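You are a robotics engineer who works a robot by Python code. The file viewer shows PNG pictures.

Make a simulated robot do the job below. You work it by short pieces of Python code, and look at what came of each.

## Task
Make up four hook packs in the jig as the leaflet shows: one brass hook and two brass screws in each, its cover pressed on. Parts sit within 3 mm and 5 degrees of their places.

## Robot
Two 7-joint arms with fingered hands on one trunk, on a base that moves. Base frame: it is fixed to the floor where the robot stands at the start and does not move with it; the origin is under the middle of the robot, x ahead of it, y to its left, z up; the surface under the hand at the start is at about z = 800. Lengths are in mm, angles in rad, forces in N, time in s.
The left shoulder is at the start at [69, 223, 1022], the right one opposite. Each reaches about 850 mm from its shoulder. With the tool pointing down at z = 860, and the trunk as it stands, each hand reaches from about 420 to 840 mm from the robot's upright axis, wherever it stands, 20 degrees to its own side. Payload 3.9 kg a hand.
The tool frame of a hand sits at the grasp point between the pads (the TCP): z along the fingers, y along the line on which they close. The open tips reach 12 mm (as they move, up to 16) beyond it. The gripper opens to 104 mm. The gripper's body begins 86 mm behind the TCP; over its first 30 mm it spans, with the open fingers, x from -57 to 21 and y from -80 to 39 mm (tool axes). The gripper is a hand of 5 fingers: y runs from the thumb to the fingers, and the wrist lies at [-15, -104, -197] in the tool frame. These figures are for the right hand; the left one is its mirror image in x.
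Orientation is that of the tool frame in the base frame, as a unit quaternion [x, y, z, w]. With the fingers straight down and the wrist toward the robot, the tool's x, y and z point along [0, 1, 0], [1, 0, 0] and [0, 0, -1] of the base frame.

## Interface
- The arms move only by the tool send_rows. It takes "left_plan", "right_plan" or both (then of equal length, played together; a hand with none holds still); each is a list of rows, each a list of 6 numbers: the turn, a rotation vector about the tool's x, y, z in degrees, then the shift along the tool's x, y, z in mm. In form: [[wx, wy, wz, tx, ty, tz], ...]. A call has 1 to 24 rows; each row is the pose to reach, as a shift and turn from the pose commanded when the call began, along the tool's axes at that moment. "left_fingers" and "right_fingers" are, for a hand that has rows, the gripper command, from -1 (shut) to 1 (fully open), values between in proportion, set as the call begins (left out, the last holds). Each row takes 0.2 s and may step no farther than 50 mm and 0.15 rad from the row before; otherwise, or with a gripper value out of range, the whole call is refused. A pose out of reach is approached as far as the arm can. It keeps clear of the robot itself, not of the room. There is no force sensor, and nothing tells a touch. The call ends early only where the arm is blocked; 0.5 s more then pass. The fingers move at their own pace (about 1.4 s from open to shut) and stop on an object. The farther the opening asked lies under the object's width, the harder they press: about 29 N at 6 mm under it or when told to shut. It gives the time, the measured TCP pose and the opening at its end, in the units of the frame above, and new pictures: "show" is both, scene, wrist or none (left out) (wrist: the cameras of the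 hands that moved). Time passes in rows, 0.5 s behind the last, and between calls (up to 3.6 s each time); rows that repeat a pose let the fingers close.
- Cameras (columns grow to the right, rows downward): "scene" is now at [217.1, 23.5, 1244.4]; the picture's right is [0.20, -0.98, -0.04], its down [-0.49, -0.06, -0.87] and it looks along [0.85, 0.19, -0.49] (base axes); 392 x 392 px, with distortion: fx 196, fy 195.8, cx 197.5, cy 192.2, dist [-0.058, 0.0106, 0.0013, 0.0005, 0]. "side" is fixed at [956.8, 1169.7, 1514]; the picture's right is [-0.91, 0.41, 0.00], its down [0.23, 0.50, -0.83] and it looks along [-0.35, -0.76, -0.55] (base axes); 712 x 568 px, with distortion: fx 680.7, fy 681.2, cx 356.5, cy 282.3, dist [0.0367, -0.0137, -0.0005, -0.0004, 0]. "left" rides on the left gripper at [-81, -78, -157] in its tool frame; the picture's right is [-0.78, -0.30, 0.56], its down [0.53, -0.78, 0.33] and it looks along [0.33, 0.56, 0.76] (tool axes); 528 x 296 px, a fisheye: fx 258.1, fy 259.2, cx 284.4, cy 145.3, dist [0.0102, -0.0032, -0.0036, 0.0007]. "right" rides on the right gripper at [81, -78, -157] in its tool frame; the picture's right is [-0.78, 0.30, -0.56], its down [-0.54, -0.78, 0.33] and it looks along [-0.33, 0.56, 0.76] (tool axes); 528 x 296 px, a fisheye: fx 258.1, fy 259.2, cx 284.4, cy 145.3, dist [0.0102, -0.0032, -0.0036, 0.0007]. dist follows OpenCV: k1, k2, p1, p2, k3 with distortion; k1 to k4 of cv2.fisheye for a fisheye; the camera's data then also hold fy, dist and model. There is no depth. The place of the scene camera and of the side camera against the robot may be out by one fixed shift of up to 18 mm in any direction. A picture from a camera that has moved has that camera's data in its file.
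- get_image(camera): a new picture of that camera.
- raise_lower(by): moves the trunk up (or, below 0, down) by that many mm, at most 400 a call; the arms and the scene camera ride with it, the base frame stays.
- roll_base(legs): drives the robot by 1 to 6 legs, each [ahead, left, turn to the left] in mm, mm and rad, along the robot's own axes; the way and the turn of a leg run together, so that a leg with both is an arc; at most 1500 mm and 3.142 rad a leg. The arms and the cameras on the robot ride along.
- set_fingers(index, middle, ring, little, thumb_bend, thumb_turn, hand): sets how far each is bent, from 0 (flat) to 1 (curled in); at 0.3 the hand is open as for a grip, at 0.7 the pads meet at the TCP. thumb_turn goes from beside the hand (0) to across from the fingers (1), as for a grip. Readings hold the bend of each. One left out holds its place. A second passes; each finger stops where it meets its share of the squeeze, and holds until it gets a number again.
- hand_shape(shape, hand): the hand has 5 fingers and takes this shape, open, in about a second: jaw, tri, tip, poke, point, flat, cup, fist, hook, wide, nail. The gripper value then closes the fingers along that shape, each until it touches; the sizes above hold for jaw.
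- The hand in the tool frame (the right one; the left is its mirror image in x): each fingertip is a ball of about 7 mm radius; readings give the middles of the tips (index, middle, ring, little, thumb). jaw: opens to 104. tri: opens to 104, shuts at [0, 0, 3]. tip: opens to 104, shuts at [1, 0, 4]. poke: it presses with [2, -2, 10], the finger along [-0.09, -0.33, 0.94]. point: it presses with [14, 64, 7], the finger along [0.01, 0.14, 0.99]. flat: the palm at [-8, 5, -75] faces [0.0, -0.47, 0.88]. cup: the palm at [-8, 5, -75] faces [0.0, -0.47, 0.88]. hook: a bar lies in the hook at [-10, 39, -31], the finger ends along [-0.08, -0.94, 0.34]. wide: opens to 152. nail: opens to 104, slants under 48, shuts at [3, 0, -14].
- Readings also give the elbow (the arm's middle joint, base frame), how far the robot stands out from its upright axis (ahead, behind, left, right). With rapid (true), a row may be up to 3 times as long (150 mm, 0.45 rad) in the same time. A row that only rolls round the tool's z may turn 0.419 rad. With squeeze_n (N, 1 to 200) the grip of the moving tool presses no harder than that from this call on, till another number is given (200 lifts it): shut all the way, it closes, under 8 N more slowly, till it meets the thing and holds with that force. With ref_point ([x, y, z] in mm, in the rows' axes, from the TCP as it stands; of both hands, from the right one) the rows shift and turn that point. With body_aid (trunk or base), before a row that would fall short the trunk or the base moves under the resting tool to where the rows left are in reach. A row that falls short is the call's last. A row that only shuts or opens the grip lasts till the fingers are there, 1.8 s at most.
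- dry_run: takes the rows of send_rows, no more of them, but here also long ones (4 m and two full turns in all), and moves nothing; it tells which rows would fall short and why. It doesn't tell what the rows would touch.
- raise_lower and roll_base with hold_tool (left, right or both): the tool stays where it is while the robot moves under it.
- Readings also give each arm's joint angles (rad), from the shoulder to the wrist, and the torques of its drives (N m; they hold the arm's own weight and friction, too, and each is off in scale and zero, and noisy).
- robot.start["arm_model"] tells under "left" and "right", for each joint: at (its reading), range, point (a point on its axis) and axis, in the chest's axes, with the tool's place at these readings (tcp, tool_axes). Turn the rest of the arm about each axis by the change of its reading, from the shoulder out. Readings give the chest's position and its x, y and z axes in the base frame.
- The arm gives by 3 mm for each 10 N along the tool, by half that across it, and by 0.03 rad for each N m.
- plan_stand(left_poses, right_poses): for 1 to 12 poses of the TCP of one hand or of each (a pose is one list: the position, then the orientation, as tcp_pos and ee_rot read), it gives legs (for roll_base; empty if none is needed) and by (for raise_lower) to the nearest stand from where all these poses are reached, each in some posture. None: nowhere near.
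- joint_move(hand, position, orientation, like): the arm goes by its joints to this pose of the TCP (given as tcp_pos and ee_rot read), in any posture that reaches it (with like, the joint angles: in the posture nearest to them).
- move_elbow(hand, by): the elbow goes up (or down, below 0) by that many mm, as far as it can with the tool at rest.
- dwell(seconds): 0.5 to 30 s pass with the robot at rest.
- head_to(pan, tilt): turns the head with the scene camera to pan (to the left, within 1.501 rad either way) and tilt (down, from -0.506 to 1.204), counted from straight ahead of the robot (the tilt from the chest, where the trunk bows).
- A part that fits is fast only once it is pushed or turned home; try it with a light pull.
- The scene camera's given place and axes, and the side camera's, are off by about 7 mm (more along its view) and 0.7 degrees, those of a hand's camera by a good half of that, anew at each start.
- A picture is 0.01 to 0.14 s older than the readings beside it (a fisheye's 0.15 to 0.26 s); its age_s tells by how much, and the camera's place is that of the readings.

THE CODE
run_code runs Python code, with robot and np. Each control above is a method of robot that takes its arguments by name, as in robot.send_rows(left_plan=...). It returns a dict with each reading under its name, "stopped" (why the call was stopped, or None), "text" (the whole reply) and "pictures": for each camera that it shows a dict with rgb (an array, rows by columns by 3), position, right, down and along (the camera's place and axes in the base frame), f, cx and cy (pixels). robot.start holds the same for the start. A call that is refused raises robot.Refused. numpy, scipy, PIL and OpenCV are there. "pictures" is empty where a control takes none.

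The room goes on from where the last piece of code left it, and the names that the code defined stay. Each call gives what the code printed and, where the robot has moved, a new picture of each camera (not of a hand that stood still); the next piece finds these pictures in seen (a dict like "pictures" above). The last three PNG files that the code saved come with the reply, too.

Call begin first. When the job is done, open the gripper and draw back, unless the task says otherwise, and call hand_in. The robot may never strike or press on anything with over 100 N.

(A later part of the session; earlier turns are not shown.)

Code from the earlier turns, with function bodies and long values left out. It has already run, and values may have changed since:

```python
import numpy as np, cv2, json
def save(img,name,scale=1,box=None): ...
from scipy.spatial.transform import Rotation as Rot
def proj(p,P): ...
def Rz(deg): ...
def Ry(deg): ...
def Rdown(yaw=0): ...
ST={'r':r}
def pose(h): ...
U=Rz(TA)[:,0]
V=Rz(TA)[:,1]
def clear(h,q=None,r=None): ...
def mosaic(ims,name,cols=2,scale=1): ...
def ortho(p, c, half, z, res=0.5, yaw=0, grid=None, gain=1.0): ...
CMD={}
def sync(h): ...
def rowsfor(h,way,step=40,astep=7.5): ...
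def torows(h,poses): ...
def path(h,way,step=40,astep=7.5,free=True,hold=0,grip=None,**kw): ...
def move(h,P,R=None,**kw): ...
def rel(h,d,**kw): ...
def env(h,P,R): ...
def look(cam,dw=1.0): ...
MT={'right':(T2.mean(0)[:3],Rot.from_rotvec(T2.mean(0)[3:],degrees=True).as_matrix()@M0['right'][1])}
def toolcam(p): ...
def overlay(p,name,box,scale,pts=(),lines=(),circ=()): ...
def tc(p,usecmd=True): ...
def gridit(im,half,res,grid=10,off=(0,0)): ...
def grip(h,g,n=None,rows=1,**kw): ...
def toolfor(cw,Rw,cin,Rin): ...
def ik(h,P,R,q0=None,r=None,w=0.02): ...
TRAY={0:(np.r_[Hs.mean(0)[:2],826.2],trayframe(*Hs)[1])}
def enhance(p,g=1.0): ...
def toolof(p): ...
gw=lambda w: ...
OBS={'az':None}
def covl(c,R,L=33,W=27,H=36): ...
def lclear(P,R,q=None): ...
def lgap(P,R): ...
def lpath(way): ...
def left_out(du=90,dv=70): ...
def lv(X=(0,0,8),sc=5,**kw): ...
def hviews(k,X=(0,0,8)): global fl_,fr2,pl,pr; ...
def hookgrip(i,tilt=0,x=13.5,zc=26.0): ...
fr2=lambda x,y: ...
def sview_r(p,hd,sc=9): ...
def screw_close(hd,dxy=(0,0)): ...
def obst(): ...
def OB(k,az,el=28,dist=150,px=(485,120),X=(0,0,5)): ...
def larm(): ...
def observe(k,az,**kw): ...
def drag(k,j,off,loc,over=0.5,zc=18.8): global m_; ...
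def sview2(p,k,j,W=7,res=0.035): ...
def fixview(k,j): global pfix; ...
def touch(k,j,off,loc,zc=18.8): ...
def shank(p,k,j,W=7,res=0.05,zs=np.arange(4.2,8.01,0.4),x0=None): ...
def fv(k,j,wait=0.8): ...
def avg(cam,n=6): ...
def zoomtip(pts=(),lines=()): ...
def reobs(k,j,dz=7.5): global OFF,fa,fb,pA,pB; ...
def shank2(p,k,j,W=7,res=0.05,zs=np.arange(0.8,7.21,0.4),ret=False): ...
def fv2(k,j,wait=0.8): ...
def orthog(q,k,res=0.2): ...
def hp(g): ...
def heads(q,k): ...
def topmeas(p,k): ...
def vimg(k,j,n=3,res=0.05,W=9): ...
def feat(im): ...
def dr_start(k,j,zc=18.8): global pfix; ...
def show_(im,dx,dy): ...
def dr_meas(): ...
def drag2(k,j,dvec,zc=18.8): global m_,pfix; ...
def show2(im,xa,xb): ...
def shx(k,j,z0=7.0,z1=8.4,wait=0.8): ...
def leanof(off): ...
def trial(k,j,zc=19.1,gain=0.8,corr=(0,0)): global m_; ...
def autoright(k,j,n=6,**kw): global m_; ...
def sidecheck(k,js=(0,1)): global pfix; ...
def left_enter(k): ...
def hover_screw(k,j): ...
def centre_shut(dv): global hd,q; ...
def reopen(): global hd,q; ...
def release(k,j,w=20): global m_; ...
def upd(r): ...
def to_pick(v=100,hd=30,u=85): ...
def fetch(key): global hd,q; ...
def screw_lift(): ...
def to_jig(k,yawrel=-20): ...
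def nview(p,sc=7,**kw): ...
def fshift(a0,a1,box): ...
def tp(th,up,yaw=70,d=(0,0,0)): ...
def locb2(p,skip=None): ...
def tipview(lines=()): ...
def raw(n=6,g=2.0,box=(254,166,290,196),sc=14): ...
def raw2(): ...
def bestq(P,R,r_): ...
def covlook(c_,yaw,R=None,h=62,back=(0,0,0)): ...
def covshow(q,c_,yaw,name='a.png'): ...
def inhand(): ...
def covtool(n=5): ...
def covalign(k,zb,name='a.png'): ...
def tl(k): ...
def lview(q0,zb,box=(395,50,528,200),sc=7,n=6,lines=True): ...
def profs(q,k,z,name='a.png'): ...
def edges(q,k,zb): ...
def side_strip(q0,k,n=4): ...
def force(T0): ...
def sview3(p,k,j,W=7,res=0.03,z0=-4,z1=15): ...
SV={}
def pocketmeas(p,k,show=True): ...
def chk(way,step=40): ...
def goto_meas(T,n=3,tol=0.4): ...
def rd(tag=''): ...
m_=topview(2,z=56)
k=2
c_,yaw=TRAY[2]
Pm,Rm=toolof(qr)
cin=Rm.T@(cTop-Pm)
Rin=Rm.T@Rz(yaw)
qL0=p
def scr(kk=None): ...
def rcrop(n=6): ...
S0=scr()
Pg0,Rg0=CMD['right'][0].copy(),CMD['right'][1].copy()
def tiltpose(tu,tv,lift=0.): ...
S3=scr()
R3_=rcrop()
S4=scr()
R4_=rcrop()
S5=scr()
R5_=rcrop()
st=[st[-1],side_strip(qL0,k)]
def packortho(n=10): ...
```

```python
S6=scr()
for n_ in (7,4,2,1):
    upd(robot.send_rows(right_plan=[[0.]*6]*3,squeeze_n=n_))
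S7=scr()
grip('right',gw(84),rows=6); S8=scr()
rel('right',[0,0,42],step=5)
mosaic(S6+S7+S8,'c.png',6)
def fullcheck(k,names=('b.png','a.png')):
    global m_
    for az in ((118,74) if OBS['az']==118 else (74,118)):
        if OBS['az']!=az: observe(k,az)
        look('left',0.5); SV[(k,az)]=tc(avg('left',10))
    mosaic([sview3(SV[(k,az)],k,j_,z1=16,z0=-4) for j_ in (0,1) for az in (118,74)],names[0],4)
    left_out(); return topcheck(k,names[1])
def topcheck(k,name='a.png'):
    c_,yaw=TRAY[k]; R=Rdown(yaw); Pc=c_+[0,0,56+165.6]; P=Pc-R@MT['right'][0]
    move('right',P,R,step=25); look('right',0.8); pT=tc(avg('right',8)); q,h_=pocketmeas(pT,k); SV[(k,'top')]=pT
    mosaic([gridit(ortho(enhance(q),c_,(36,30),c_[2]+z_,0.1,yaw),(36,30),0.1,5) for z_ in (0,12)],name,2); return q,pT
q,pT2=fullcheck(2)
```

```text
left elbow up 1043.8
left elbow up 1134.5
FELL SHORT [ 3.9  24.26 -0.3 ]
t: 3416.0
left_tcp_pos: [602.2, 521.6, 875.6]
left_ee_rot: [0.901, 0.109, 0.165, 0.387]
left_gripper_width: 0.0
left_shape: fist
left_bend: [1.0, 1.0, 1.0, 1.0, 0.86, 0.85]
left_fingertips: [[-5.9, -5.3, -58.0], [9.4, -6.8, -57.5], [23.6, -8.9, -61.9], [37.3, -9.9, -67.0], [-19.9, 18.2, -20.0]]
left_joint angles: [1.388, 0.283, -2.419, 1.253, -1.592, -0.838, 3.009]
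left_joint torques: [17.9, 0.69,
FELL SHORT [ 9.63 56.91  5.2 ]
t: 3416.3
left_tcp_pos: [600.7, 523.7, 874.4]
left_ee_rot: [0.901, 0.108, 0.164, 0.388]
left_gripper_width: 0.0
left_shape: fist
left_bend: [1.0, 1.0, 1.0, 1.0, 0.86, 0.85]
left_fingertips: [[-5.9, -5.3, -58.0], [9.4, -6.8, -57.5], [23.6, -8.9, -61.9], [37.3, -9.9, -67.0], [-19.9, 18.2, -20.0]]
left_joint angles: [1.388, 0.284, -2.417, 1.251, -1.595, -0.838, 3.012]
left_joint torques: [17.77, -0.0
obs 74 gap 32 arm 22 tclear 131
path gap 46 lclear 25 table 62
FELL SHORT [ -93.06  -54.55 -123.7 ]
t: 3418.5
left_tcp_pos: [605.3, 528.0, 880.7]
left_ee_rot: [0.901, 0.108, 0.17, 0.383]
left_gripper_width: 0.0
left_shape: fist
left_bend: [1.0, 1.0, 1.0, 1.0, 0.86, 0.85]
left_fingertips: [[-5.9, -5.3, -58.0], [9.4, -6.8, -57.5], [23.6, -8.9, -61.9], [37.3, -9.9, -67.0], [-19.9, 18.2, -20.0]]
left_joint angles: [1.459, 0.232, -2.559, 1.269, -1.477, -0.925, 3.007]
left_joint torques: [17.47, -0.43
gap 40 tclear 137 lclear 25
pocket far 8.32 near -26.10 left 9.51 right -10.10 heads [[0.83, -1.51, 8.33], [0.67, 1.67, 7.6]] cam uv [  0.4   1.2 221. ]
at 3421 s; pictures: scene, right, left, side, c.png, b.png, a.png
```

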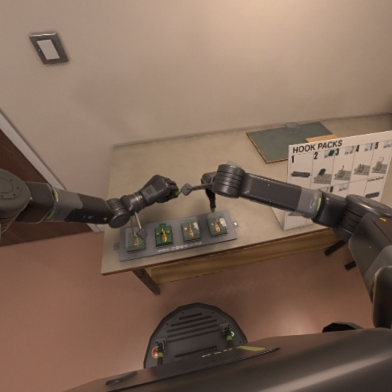

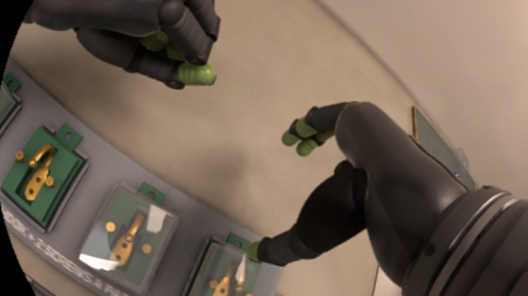

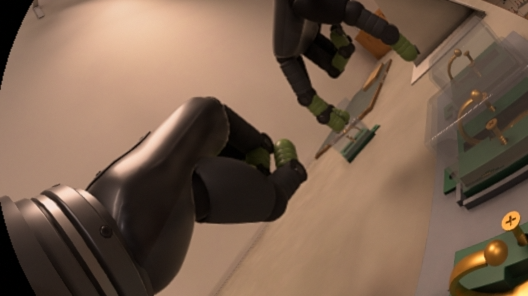

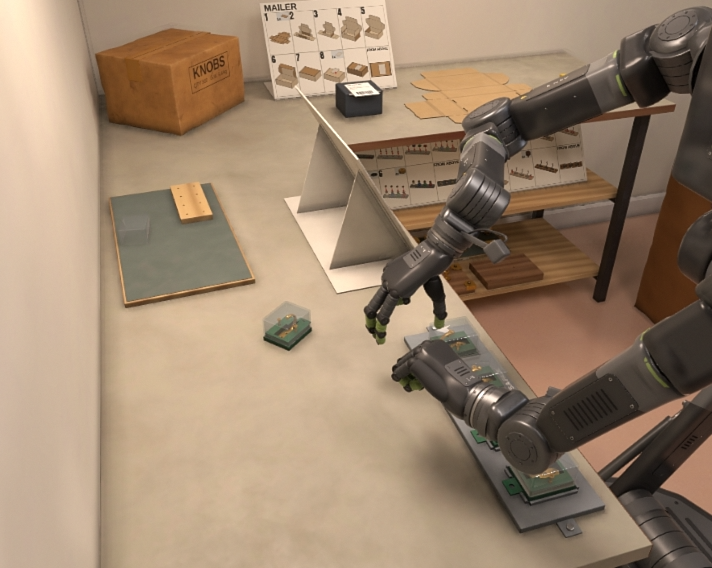

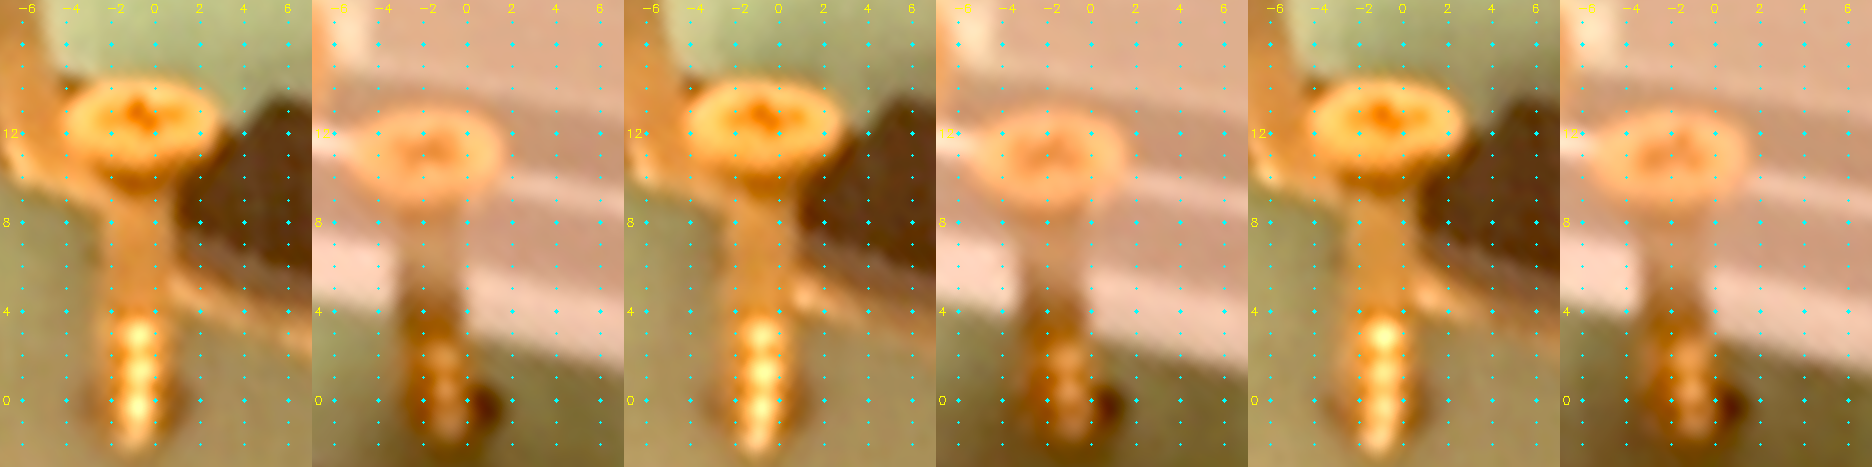

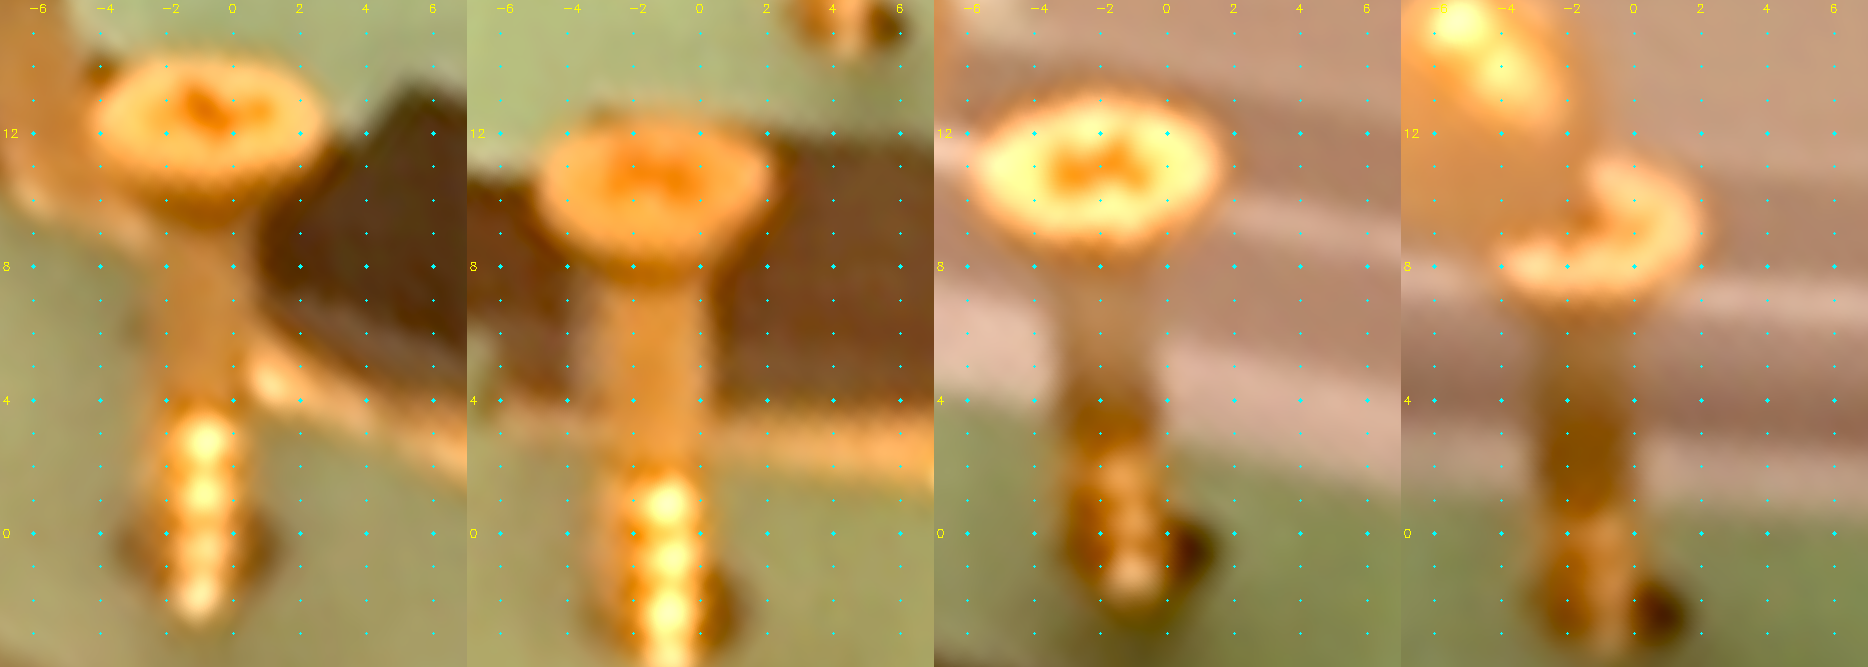

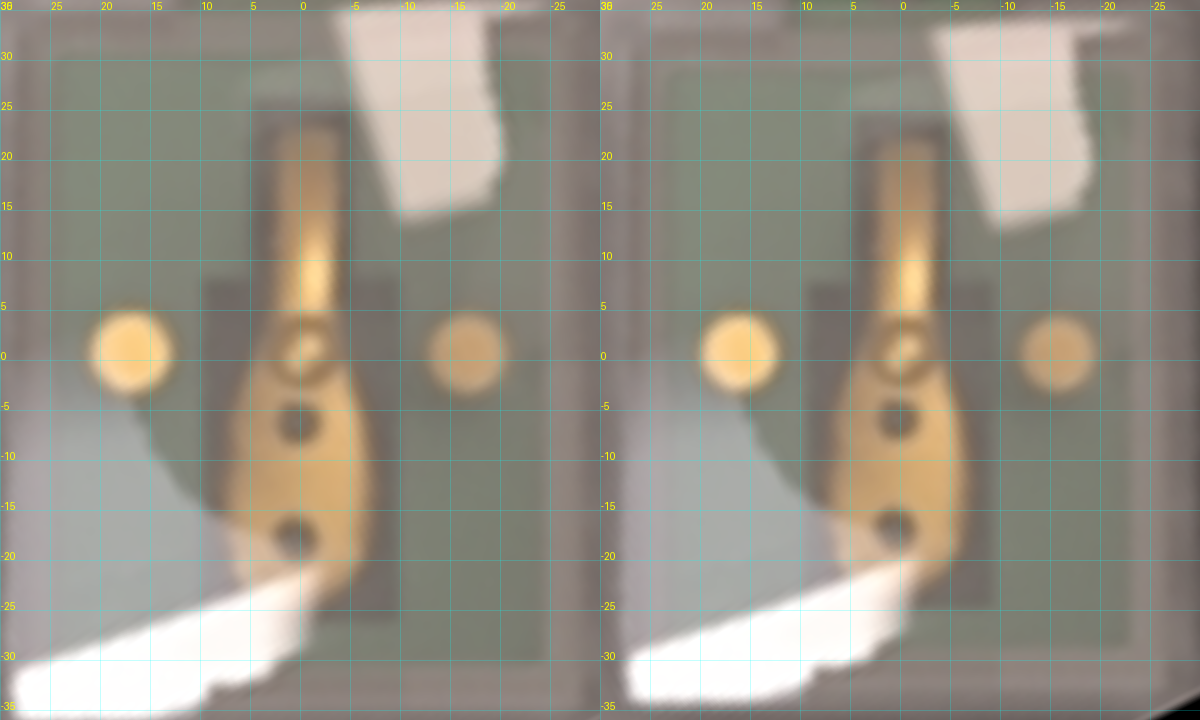

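```python
P,R=CMD['right']; move('right',P-V*30+[0,0,90],R,step=20)
sync('left'); P,R=CMD['left']; P118,R118=OB(2,118)
for nm,way in (('a',[(P118+[0,0,25],R118),(P118+V*40+[0,0,130],R118)]),('b',[(P+[0,0,100],R118)]),('c',[(P+[0,0,100],R)])):
    ps=rowsfor('left',way,15,4); d_=robot.dry_run(left_plan=torows('left',ps)); print(nm,len(ps),min(lclear(*q_) for q_ in ps),d_['text'][:500])
```

```text
a 13 27.7753782976164 every row is in reach
left fingertips at the last pose, as now bent (base frame): [[559.0, 636.0, 1036.0], [570.0, 647.0, 1038.0], [578.0, 659.0, 1042.0], [585.0, 670.0, 1047.0], [576.0, 595.0, 1026.0]]
b 7 38.20849745386032 every row is in reach
left fingertips at the last pose, as now bent (base frame): [[567.0, 559.0, 1014.0], [578.0, 569.0, 1015.0], [587.0, 581.0, 1019.0], [593.0, 592.0, 1024.0], [584.0, 517.0, 1003.0]]
c 7 39.043136814686264 every row is in reach
left fingertips at the last pose, as now bent (base frame): [[577.0, 569.0, 1013.0], [591.0, 576.0, 1015.0], [603.0, 584.0, 1020.0], [613.0, 593.0, 1025.0], [581.0, 524.0, 1003.0]]
at 3423 s; pictures: scene, right, side
```

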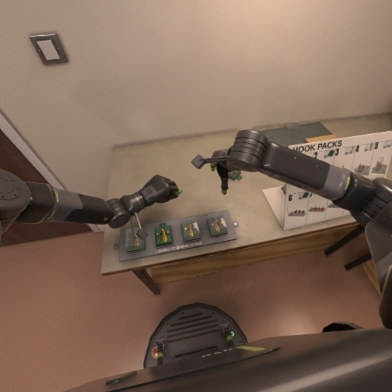

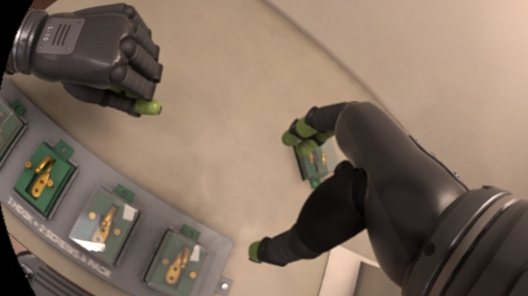

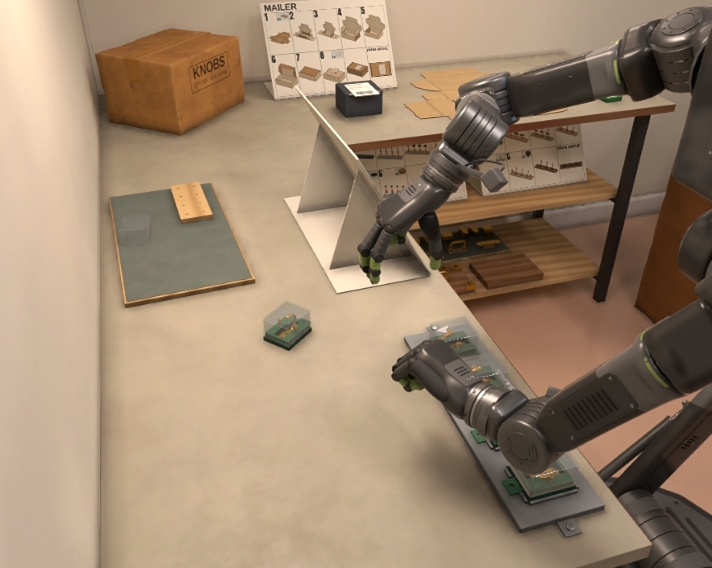

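```python
P,R=CMD['left']
path('left',[(P+[0,0,100],R118),(P118+V*100+U*20+[0,0,200],R118)],step=15,astep=4)
print(ST['r']['left_joint angles'],pose('left')[0])
if pose('left')[0][2]>1000:
    left_enter(2); print(ST['r']['left_joint angles'],pose('left')[0])
```

```text
[1.696, 0.942, -2.082, 1.923, -1.077, -0.393, 2.421] [ 625.5  664.9 1074.2]
path gap 191 lclear 219 table 257
gap 256 tclear 348 lclear 243
left joints [0.913, 0.993, -0.99, 1.721, -1.028, 0.202, 2.058]
flipped to [1.656, 1.018, -2.004, 1.712, 1.264, 0.297, 0.077]
[1.656, 1.018, -2.004, 1.712, 1.264, 0.297, 0.077] [ 674.9  727.4 1083.4]
at 3432 s; pictures: scene, left, side
```

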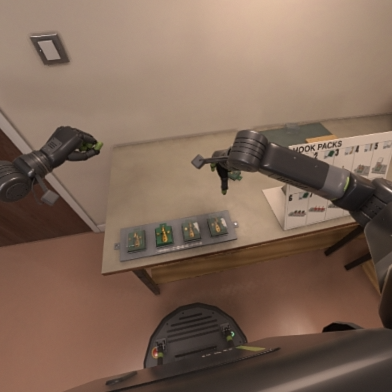

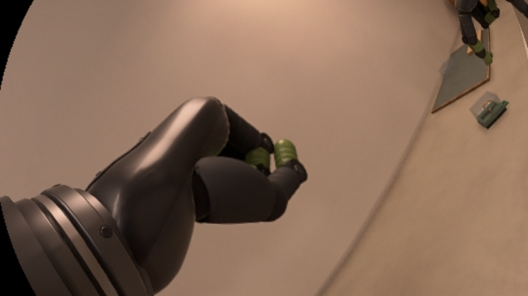

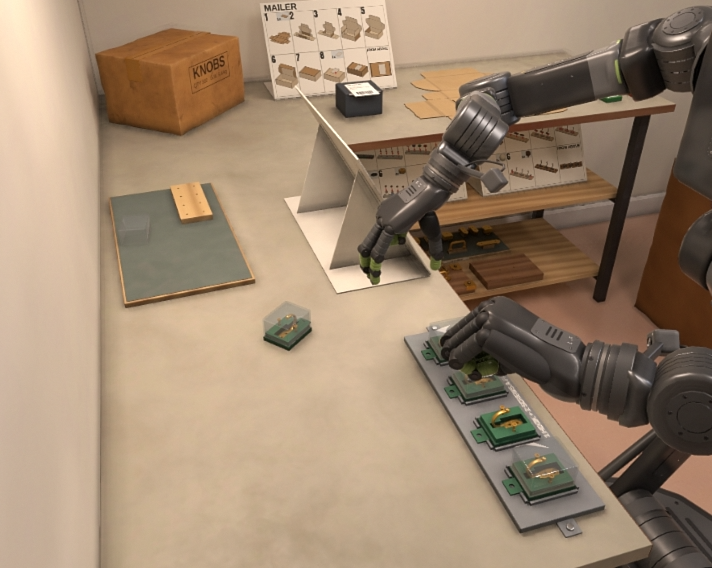

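```python
to_pick(0,hd=60,u=95)
cC=np.array([860,-167,848.]); yC=73.5; Rg=Rdown(yC)@Ry(-20)
Pl=cC+[-22,8,62]
way=[(np.array([740,230,1130.]),Rdown(45)@Ry(-10)),(np.array([810,60,1040.]),Rdown(55)@Ry(-20)),(Pl+[-10,20,50],Rg),(Pl,Rg)]
lo,em=chk(way)
assert lo[:3].min()>85 and lo[3]>60 and lo[4]>0 and em<0.01
grip('right',gw(84),n=8)
path('right',way,step=30,astep=5); look('right',0.7); q=tc(avg('right',6)); print(clear('right'),pose('right')[0]-Pl,ST['r']['right_joint angles'])
covshow(q,cC,yC)
```

```text
elbow before 1159.1
after 1222.4
drive clearance [179. 181. 172.]
path clear/env [184. 192. 168. 115.  24.  95.] ikerr 0.001
[229. 241. 304.] [ 1.9 -2.8 -0.4] [0.916, 1.658, -1.599, 1.302, 2.628, -0.354, -1.587]
at 3453 s; pictures: scene, right, left, side, a.png
```

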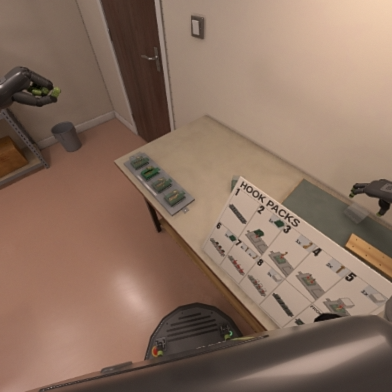

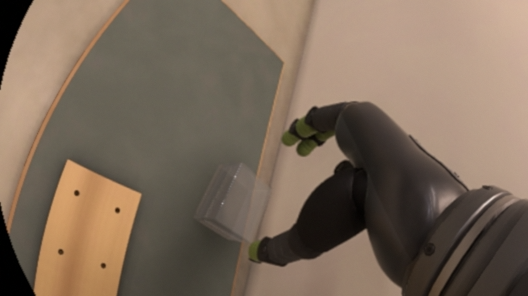

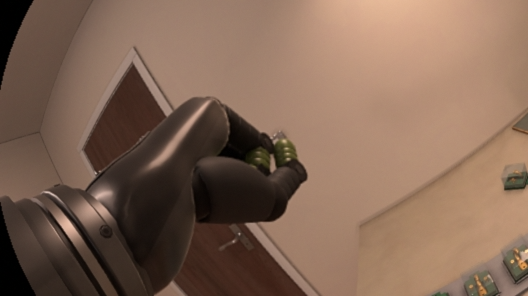

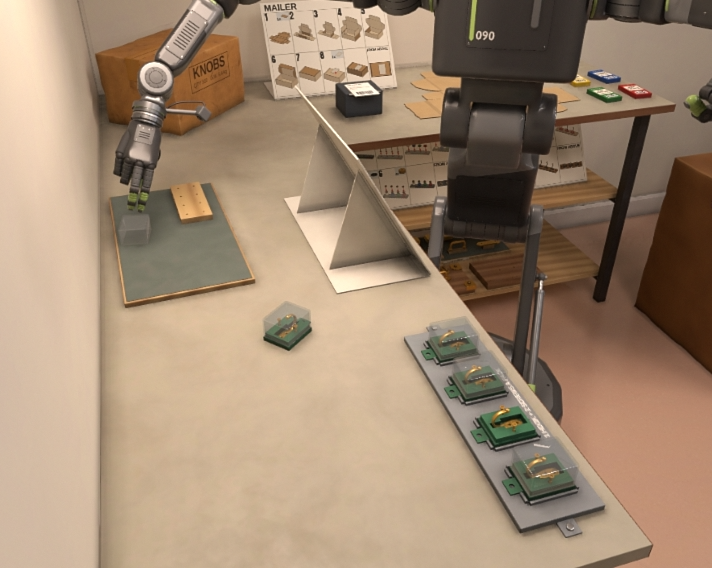

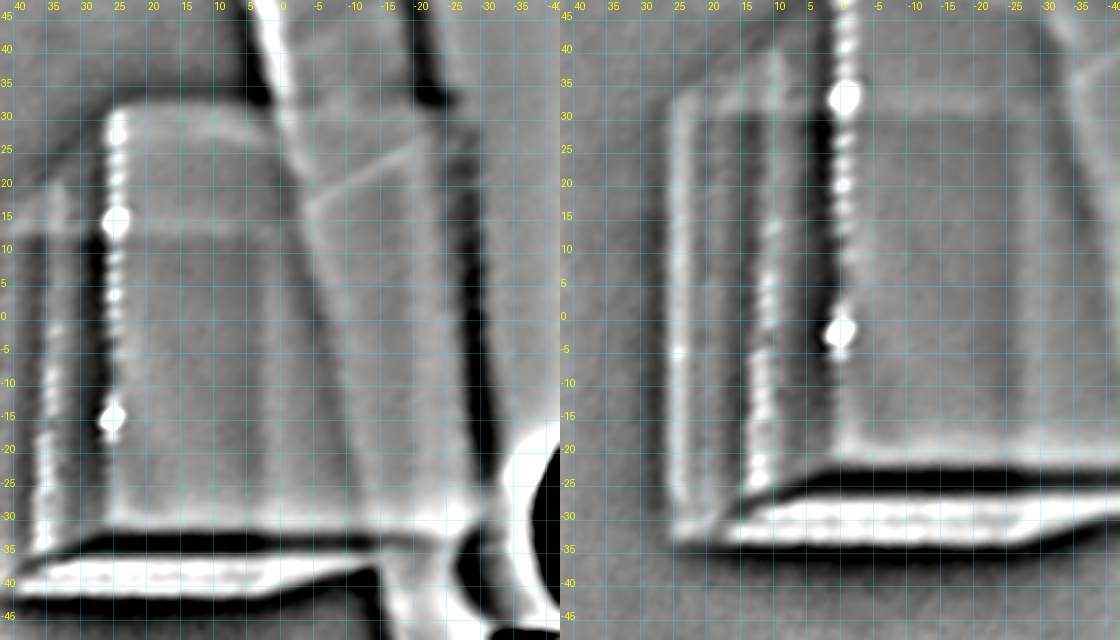

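```python
cC=cC+Rz(73.5)@[0.0,-0.8,0]; yC=73.1; Rg=Rdown(yC)@Ry(-20)
T=cC+[0,0,-12]+Rg@[1.0,0,0]
print(env('right',T,Rg))
path('right',[(T+[0,0,42],Rg)],step=12); goto_meas(T+[0,0,42],2,tol=1.0)
q=tc(avg('right',4)); im1=overlay(enhance(q),None,(170,110,340,270),5,lines=covl(cC,Rz(yC),32.5,26))
assert np.abs(pose('right')[0]-T-[0,0,42]).max()<3
rel('right',[0,0,-42],step=7); goto_meas(T,2,tol=1.0)
q=tc(avg('right',4)); im2=overlay(enhance(q),None,(190,110,360,270),5,lines=covl(cC,Rz(yC),32.5,26))
mosaic([im1,im2],'a.png',2); print(ST['r']['right_joint angles'])
```

```text
[231.   1.  21.]
err [ 0.73  0.05 -0.86]
err [ 0.73 -0.75 -0.06]
[0.288, 1.435, -1.03, 1.009, 2.878, -0.398, -1.89]
at 3458 s; pictures: scene, right, side, a.png
```

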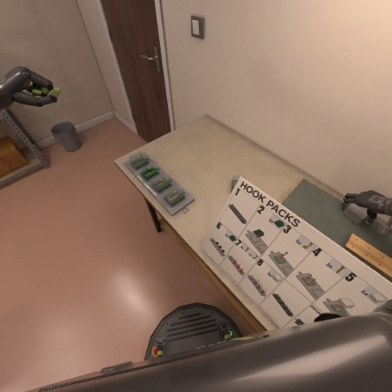

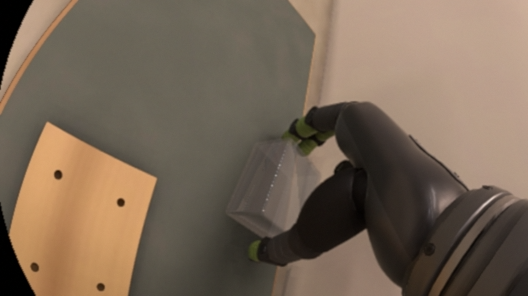

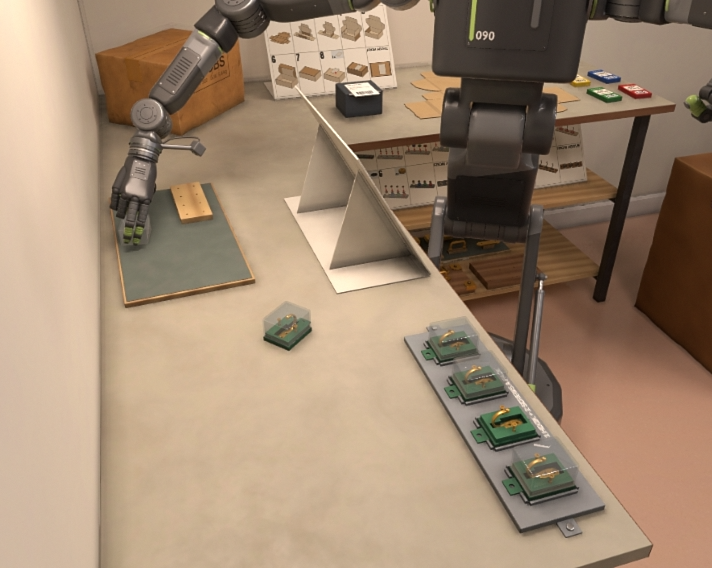

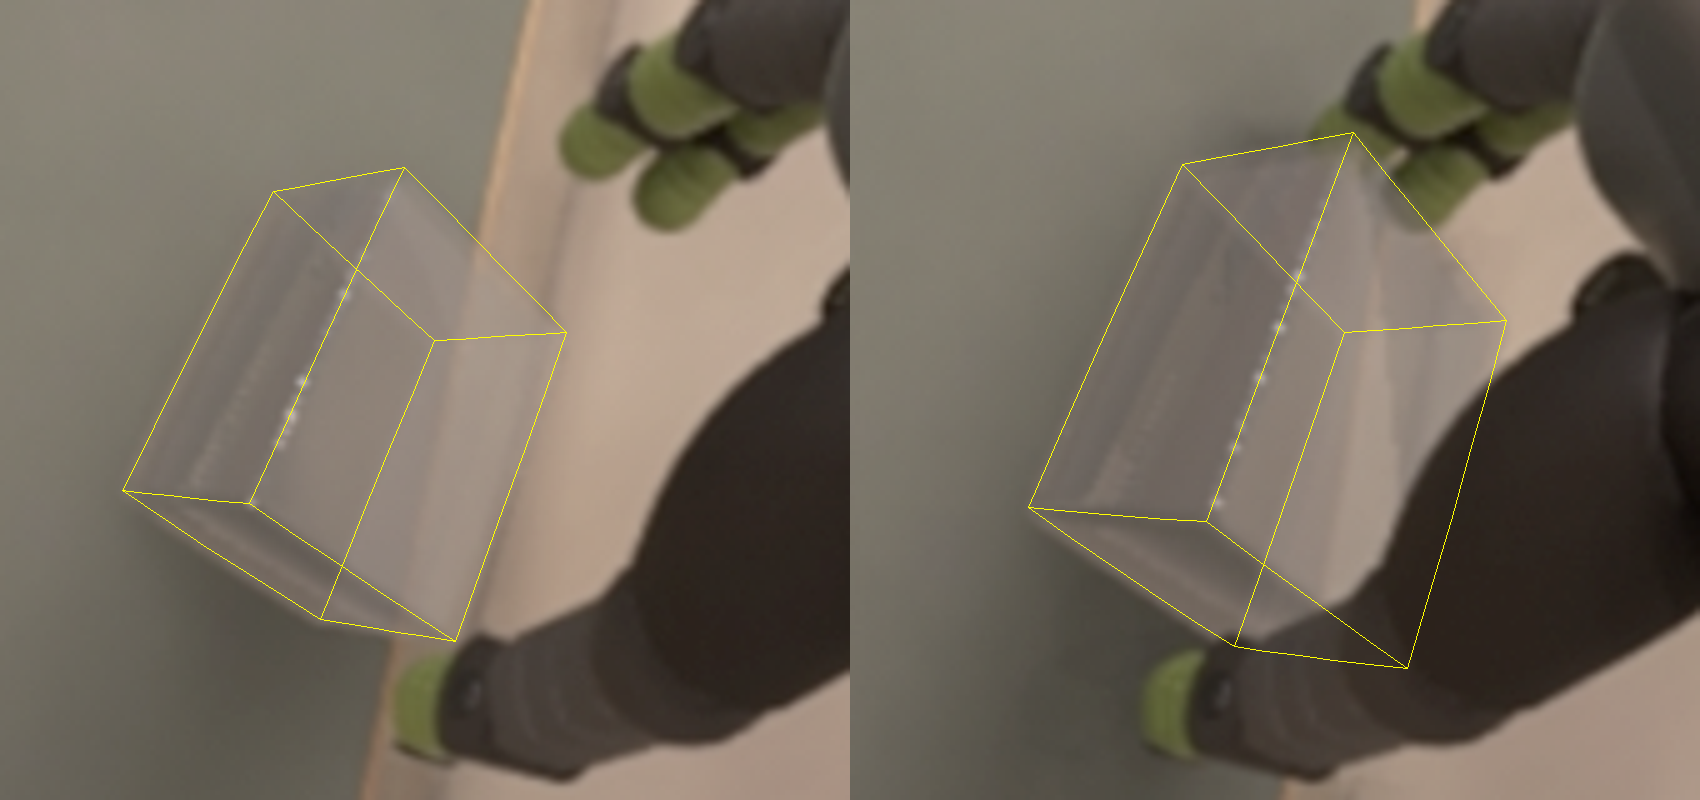

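```python
Pm,Rm=toolof(q); cin=Rm.T@(cC-Pm); Rin=Rm.T@Rz(yC); print(cin)
r_=grip('right',gw(56),n=8,rows=6); print(r_['right_gripper_width'])
rel('right',[0,0,8],step=2); rel('right',[-15,3,40],step=8)
save(inhand(),'a.png'); print(ST['r']['right_joint angles'],clear('right'))
cN=np.array([770,-60,848.]); yN=20.
P1,R1=toolfor(cN,Rz(yN),cin,Rin)
way=[(P1+[0,0,50],R1)]; lo,em=chk(way)
ps=rowsfor('right',way+[(P1,R1),(cN+[0,0,55],Rdown(yN)),(cN+[0,0,-10],Rdown(yN))],25,6); print(len(ps)); print(robot.dry_run(right_plan=torows('right',ps[:24]))['text'][:500])
```

```text
[ -4.97  -0.03 -11.91]
60.8
[0.168, 1.602, -0.942, 1.222, 2.88, -0.335, -1.796] [222. 234. 307.]
path clear/env [226. 207. 209. 111.  21.  69.] ikerr 0.478
18
every row is in reach
right fingertips at the last pose, as now bent (base frame): [[803.0, -41.0, 834.0], [808.0, -56.0, 834.0], [776.0, -86.0, 904.0], [779.0, -97.0, 908.0], [734.0, -74.0, 835.0]]
at 3463 s; pictures: scene, right, side, a.png
```

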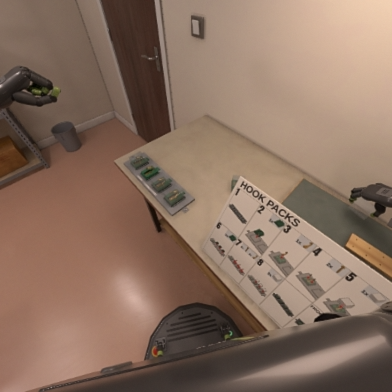

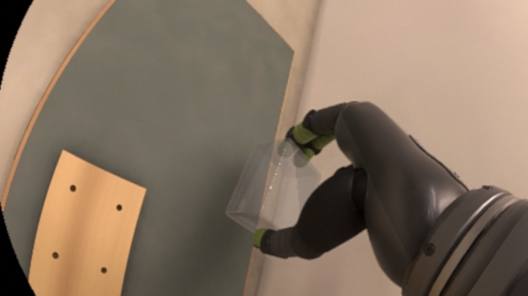

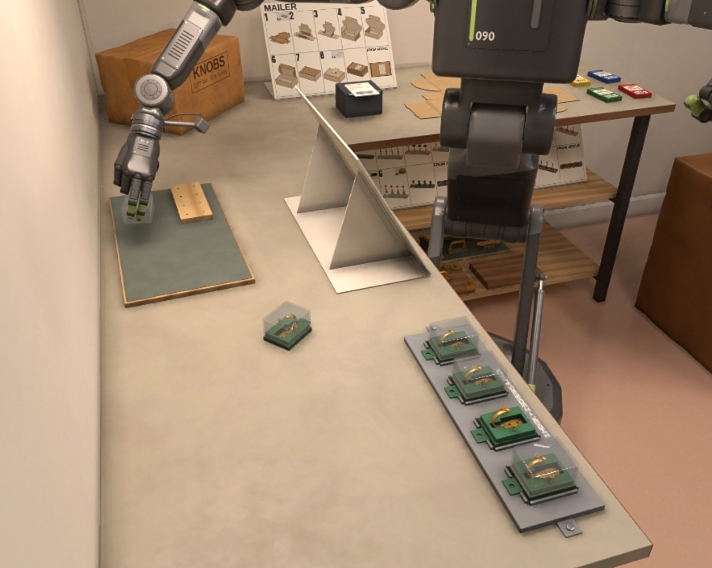

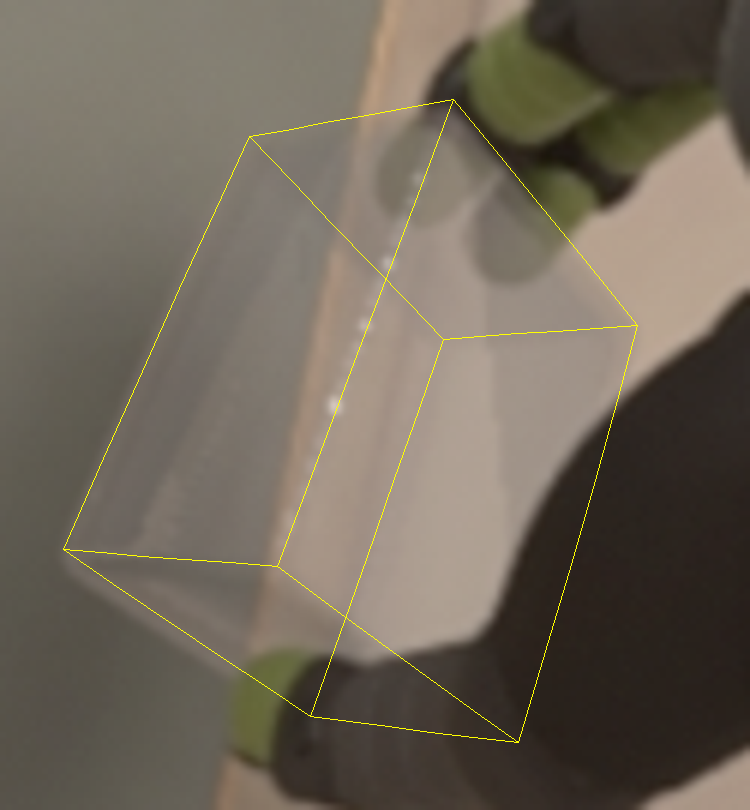

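```python
cin=cin+Rin@[-1.0,0.3,0]; P1,R1=toolfor(cN,Rz(yN),cin,Rin)
def trace(way):
    qq=ST['r']['right_joint angles']; out=[]
    for P,R in rowsfor('right',way,25,5):
        qq,e_=ik('right',P,R,q0=qq); out.append((round(qq[4],1),round(qq[5],1),round(e_,2),int(clear('right',qq).min())))
    print([tuple(map(float,o)) for o in out])
wA=[(Pl+[-10,20,50],Rg),(np.array([810,60,1040.]),Rdown(55)@Ry(-20)),(P1+[0,0,50],R1)]
wB=[(CMD['right'][0]+[-25,30,15],Rdown(70)@Ry(-5)),(P1+[20,0,60],Rdown(40)@Ry(-5)),(P1+[0,0,50],R1)]
for w_ in (wA,wB): trace(w_); chk(w_)
```

```text
[(2.8, -0.3, 0.0, 229.0), (2.7, -0.3, 0.0, 238.0), (2.6, -0.3, 0.0, 247.0), (2.6, -0.3, 0.0, 255.0), (2.5, -0.2, 0.0, 261.0), (2.6, -0.1, 0.0, 268.0), (2.6, -0.1, 0.0, 275.0), (2.7, -0.0, 0.0, 280.0), (2.7, 0.0, 0.0, 282.0), (2.8, 0.1, 0.0, 279.0), (2.8, 0.1, 0.0, 277.0), (2.8, 0.1, 0.04, 277.0), (2.8, 0.0, 0.14, 281.0), (2.8, 0.1, 0.19, 270.0), (2.8, 0.2, 0.23, 259.0), (2.8, 0.2, 0.27, 248.0), (2.8, 0.3, 0.31, 237.0), (2.8, 0.3, 0.35, 228.0), (2.8, 0.3, 0.39, 220.0), (2.8, 0.4, 0.43, 213.0), (2.8, 0.4, 0.48, 209.0)]
path clear/env [233. 209. 211. 112.  23.  70.] ikerr 0.477
[(2.8, -0.4, 0.0, 220.0), (2.7, -0.4, 0.0, 219.0), (2.6, -0.5, 0.0, 218.0), (2.6, -0.6, 0.0, 216.0), (2.5, -0.5, 0.0, 219.0), (2.3, -0.4, 0.0, 221.0), (2.0, -0.3, 0.0, 222.0), (1.6, -0.3, 0.0, 219.0), (1.2, -0.4, 0.0, 213.0), (1.0, -0.5, 0.0, 205.0), (0.8, -0.6, 0.0, 198.0), (0.7, -0.7, 0.0, 189.0), (0.6, -0.9, 0.0, 180.0), (0.5, -1.0, 0.0, 170.0), (0.5, -1.1, 0.0, 160.0)]
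path clear/env [169. 158. 172. 112.  22.  70.] ikerr 0.001
at 3463 s; pictures: none, as the robot has not moved
```

```python
for w_ in wB:
    r_=path('right',[w_],step=15,astep=3.5); print(ST['r']['right_joint angles'],clear('right'),pose('right')[0]-w_[0])
    assert clear('right').min()>100 and np.abs(pose('right')[0]-w_[0]).max()<5
cC=cN; yC=yN
goto_meas(P1+[0,0,50],1); save(inhand(),'b.png')
rel('right',[0,0,-45],step=8); goto_meas(P1+[0,0,5],1); dz=pose('right')[0][2]-P1[2]
rel('right',[0,0,-dz-0.4],step=0.8); print(pose('right')[0]-P1)
grip('right',gw(84),rows=4); rel('right',[0,0,45],step=7)
q=covlook(cC,yC,h=55); covshow(q,cC,yC)
```

```text
[0.188, 1.583, -0.836, 1.192, 2.601, -0.569, -1.351] [219. 238. 323.] [ 0.69 -1.96  0.59]
[0.098, 1.559, -0.66, 1.593, 1.004, -0.447, 0.653] [215. 207. 237.] [-0.04  1.96  1.29]
[0.194, 1.342, -0.618, 1.737, 0.476, -1.141, 1.093] [165. 155. 171.] [ 0.56 -0.84 -1.01]
err [ 0.46 -0.84 -1.11]
err [-0.64 -0.44  1.19]
[ 1.66 -0.14  0.19]
[223. 196. 205.] [144.  65.  90.]
at 3480 s; pictures: scene, right, side, b.png, a.png
```

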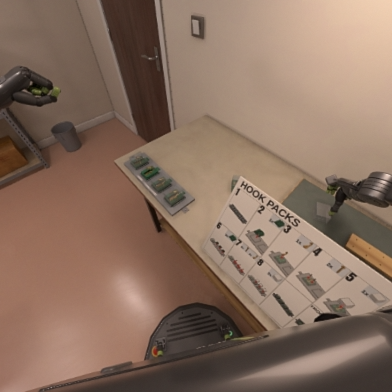

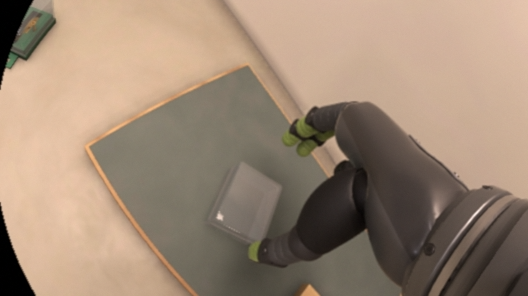

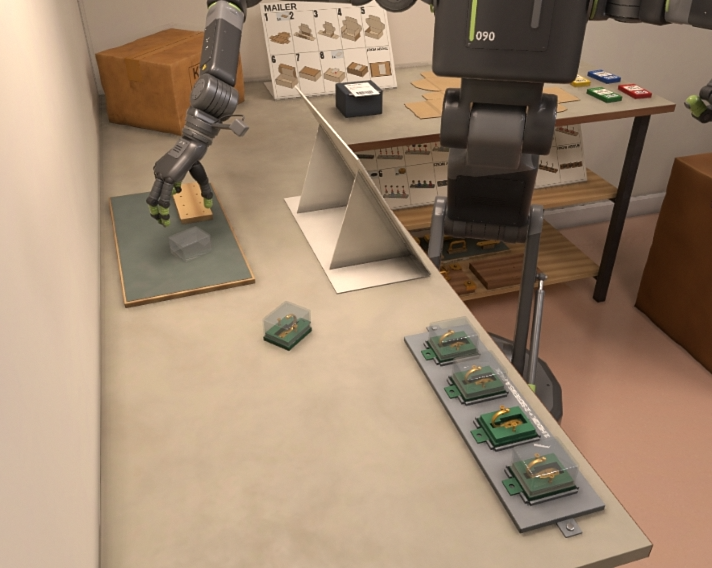

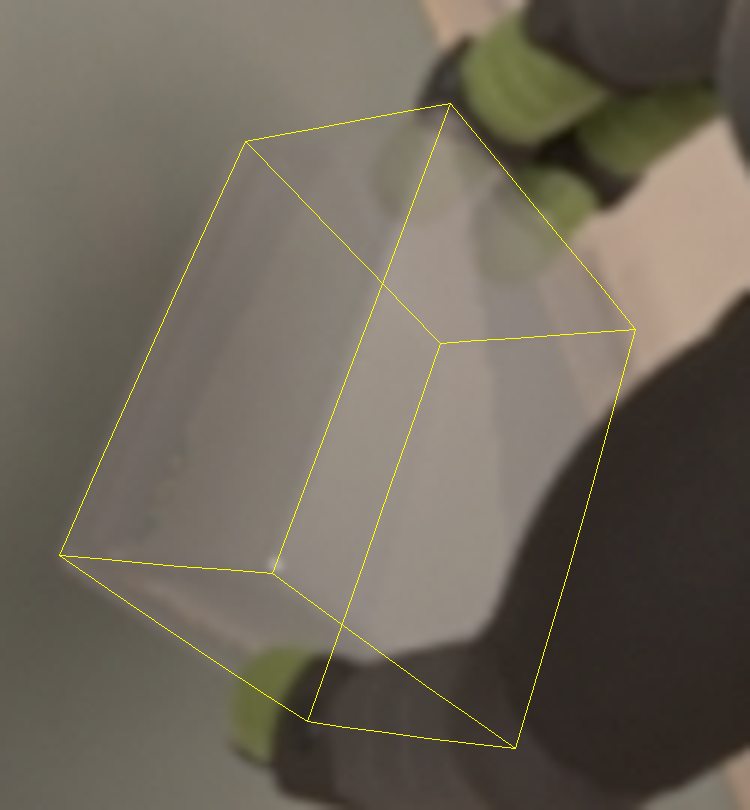

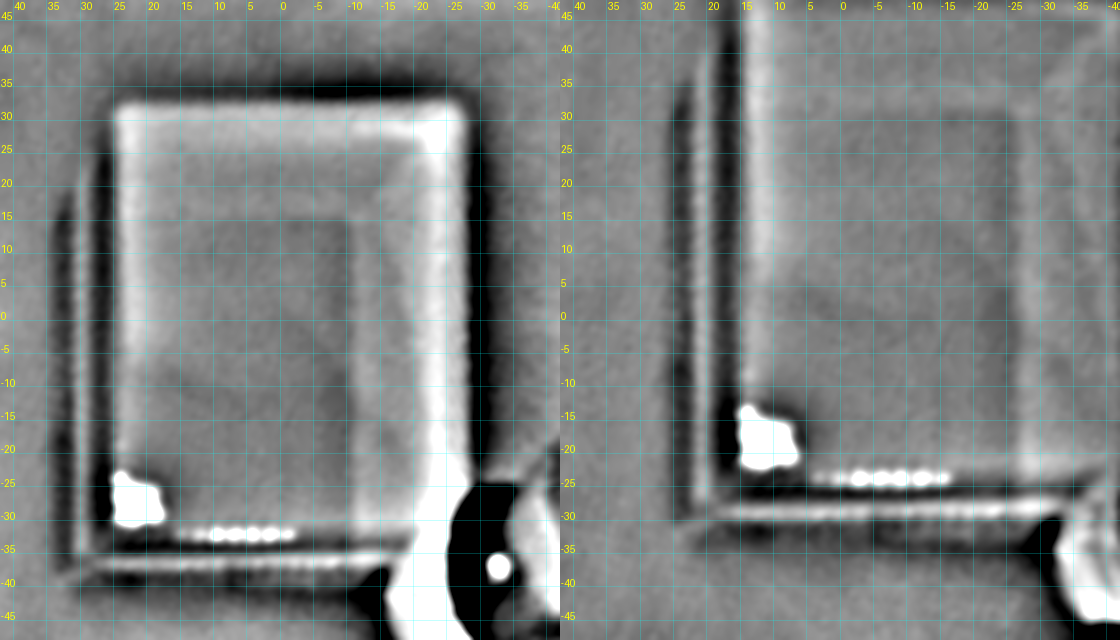

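```python
cC=cC+Rz(20)@[0.3,-1.5,0]; yC=20.6; Rg=Rdown(yC)
T=cC+[0,0,-10.5]+Rg@[0.6,0,0]
grip('right',gw(80),n=8)
path('right',[(T+[0,0,42],Rg)],step=12); goto_meas(T+[0,0,42],1)
rel('right',[0,0,-42],step=7)
for it in range(4):
    upd(robot.dwell(seconds=0.5)); e=pose('right')[0]-T; print('err',e)
    if np.abs(e).max()<0.9 or it==3: break
    rel('right',-e*0.5)
q=tc(avg('right',5)); im1=overlay(enhance(q),None,(215,120,340,255),6,lines=covl(cC,Rz(yC),32.5,26))
Pm,Rm=toolof(q); cin=Rm.T@(cC-Pm); Rin=Rm.T@Rz(yC); print(cin,np.round(Rin,3))
r_=grip('right',gw(56),n=8,rows=6); print(r_['right_gripper_width'])
rel('right',[0,0,8],step=2); rel('right',[0,0,35],step=8)
cin[1]=0.3
mosaic([im1,inhand()],'a.png',2); mosaic(covtool(6),'b.png',2)
```

```text
err [ 0.42 -0.25 -0.7 ]
err [-0.18 -0.45  0.6 ]
[ -0.04   0.43 -10.5 ] [[ 0.01  1.   -0.  ]
 [ 1.   -0.01 -0.  ]
 [-0.   -0.   -1.  ]]
61.9
at 3488 s; pictures: scene, right, side, a.png, b.png
```

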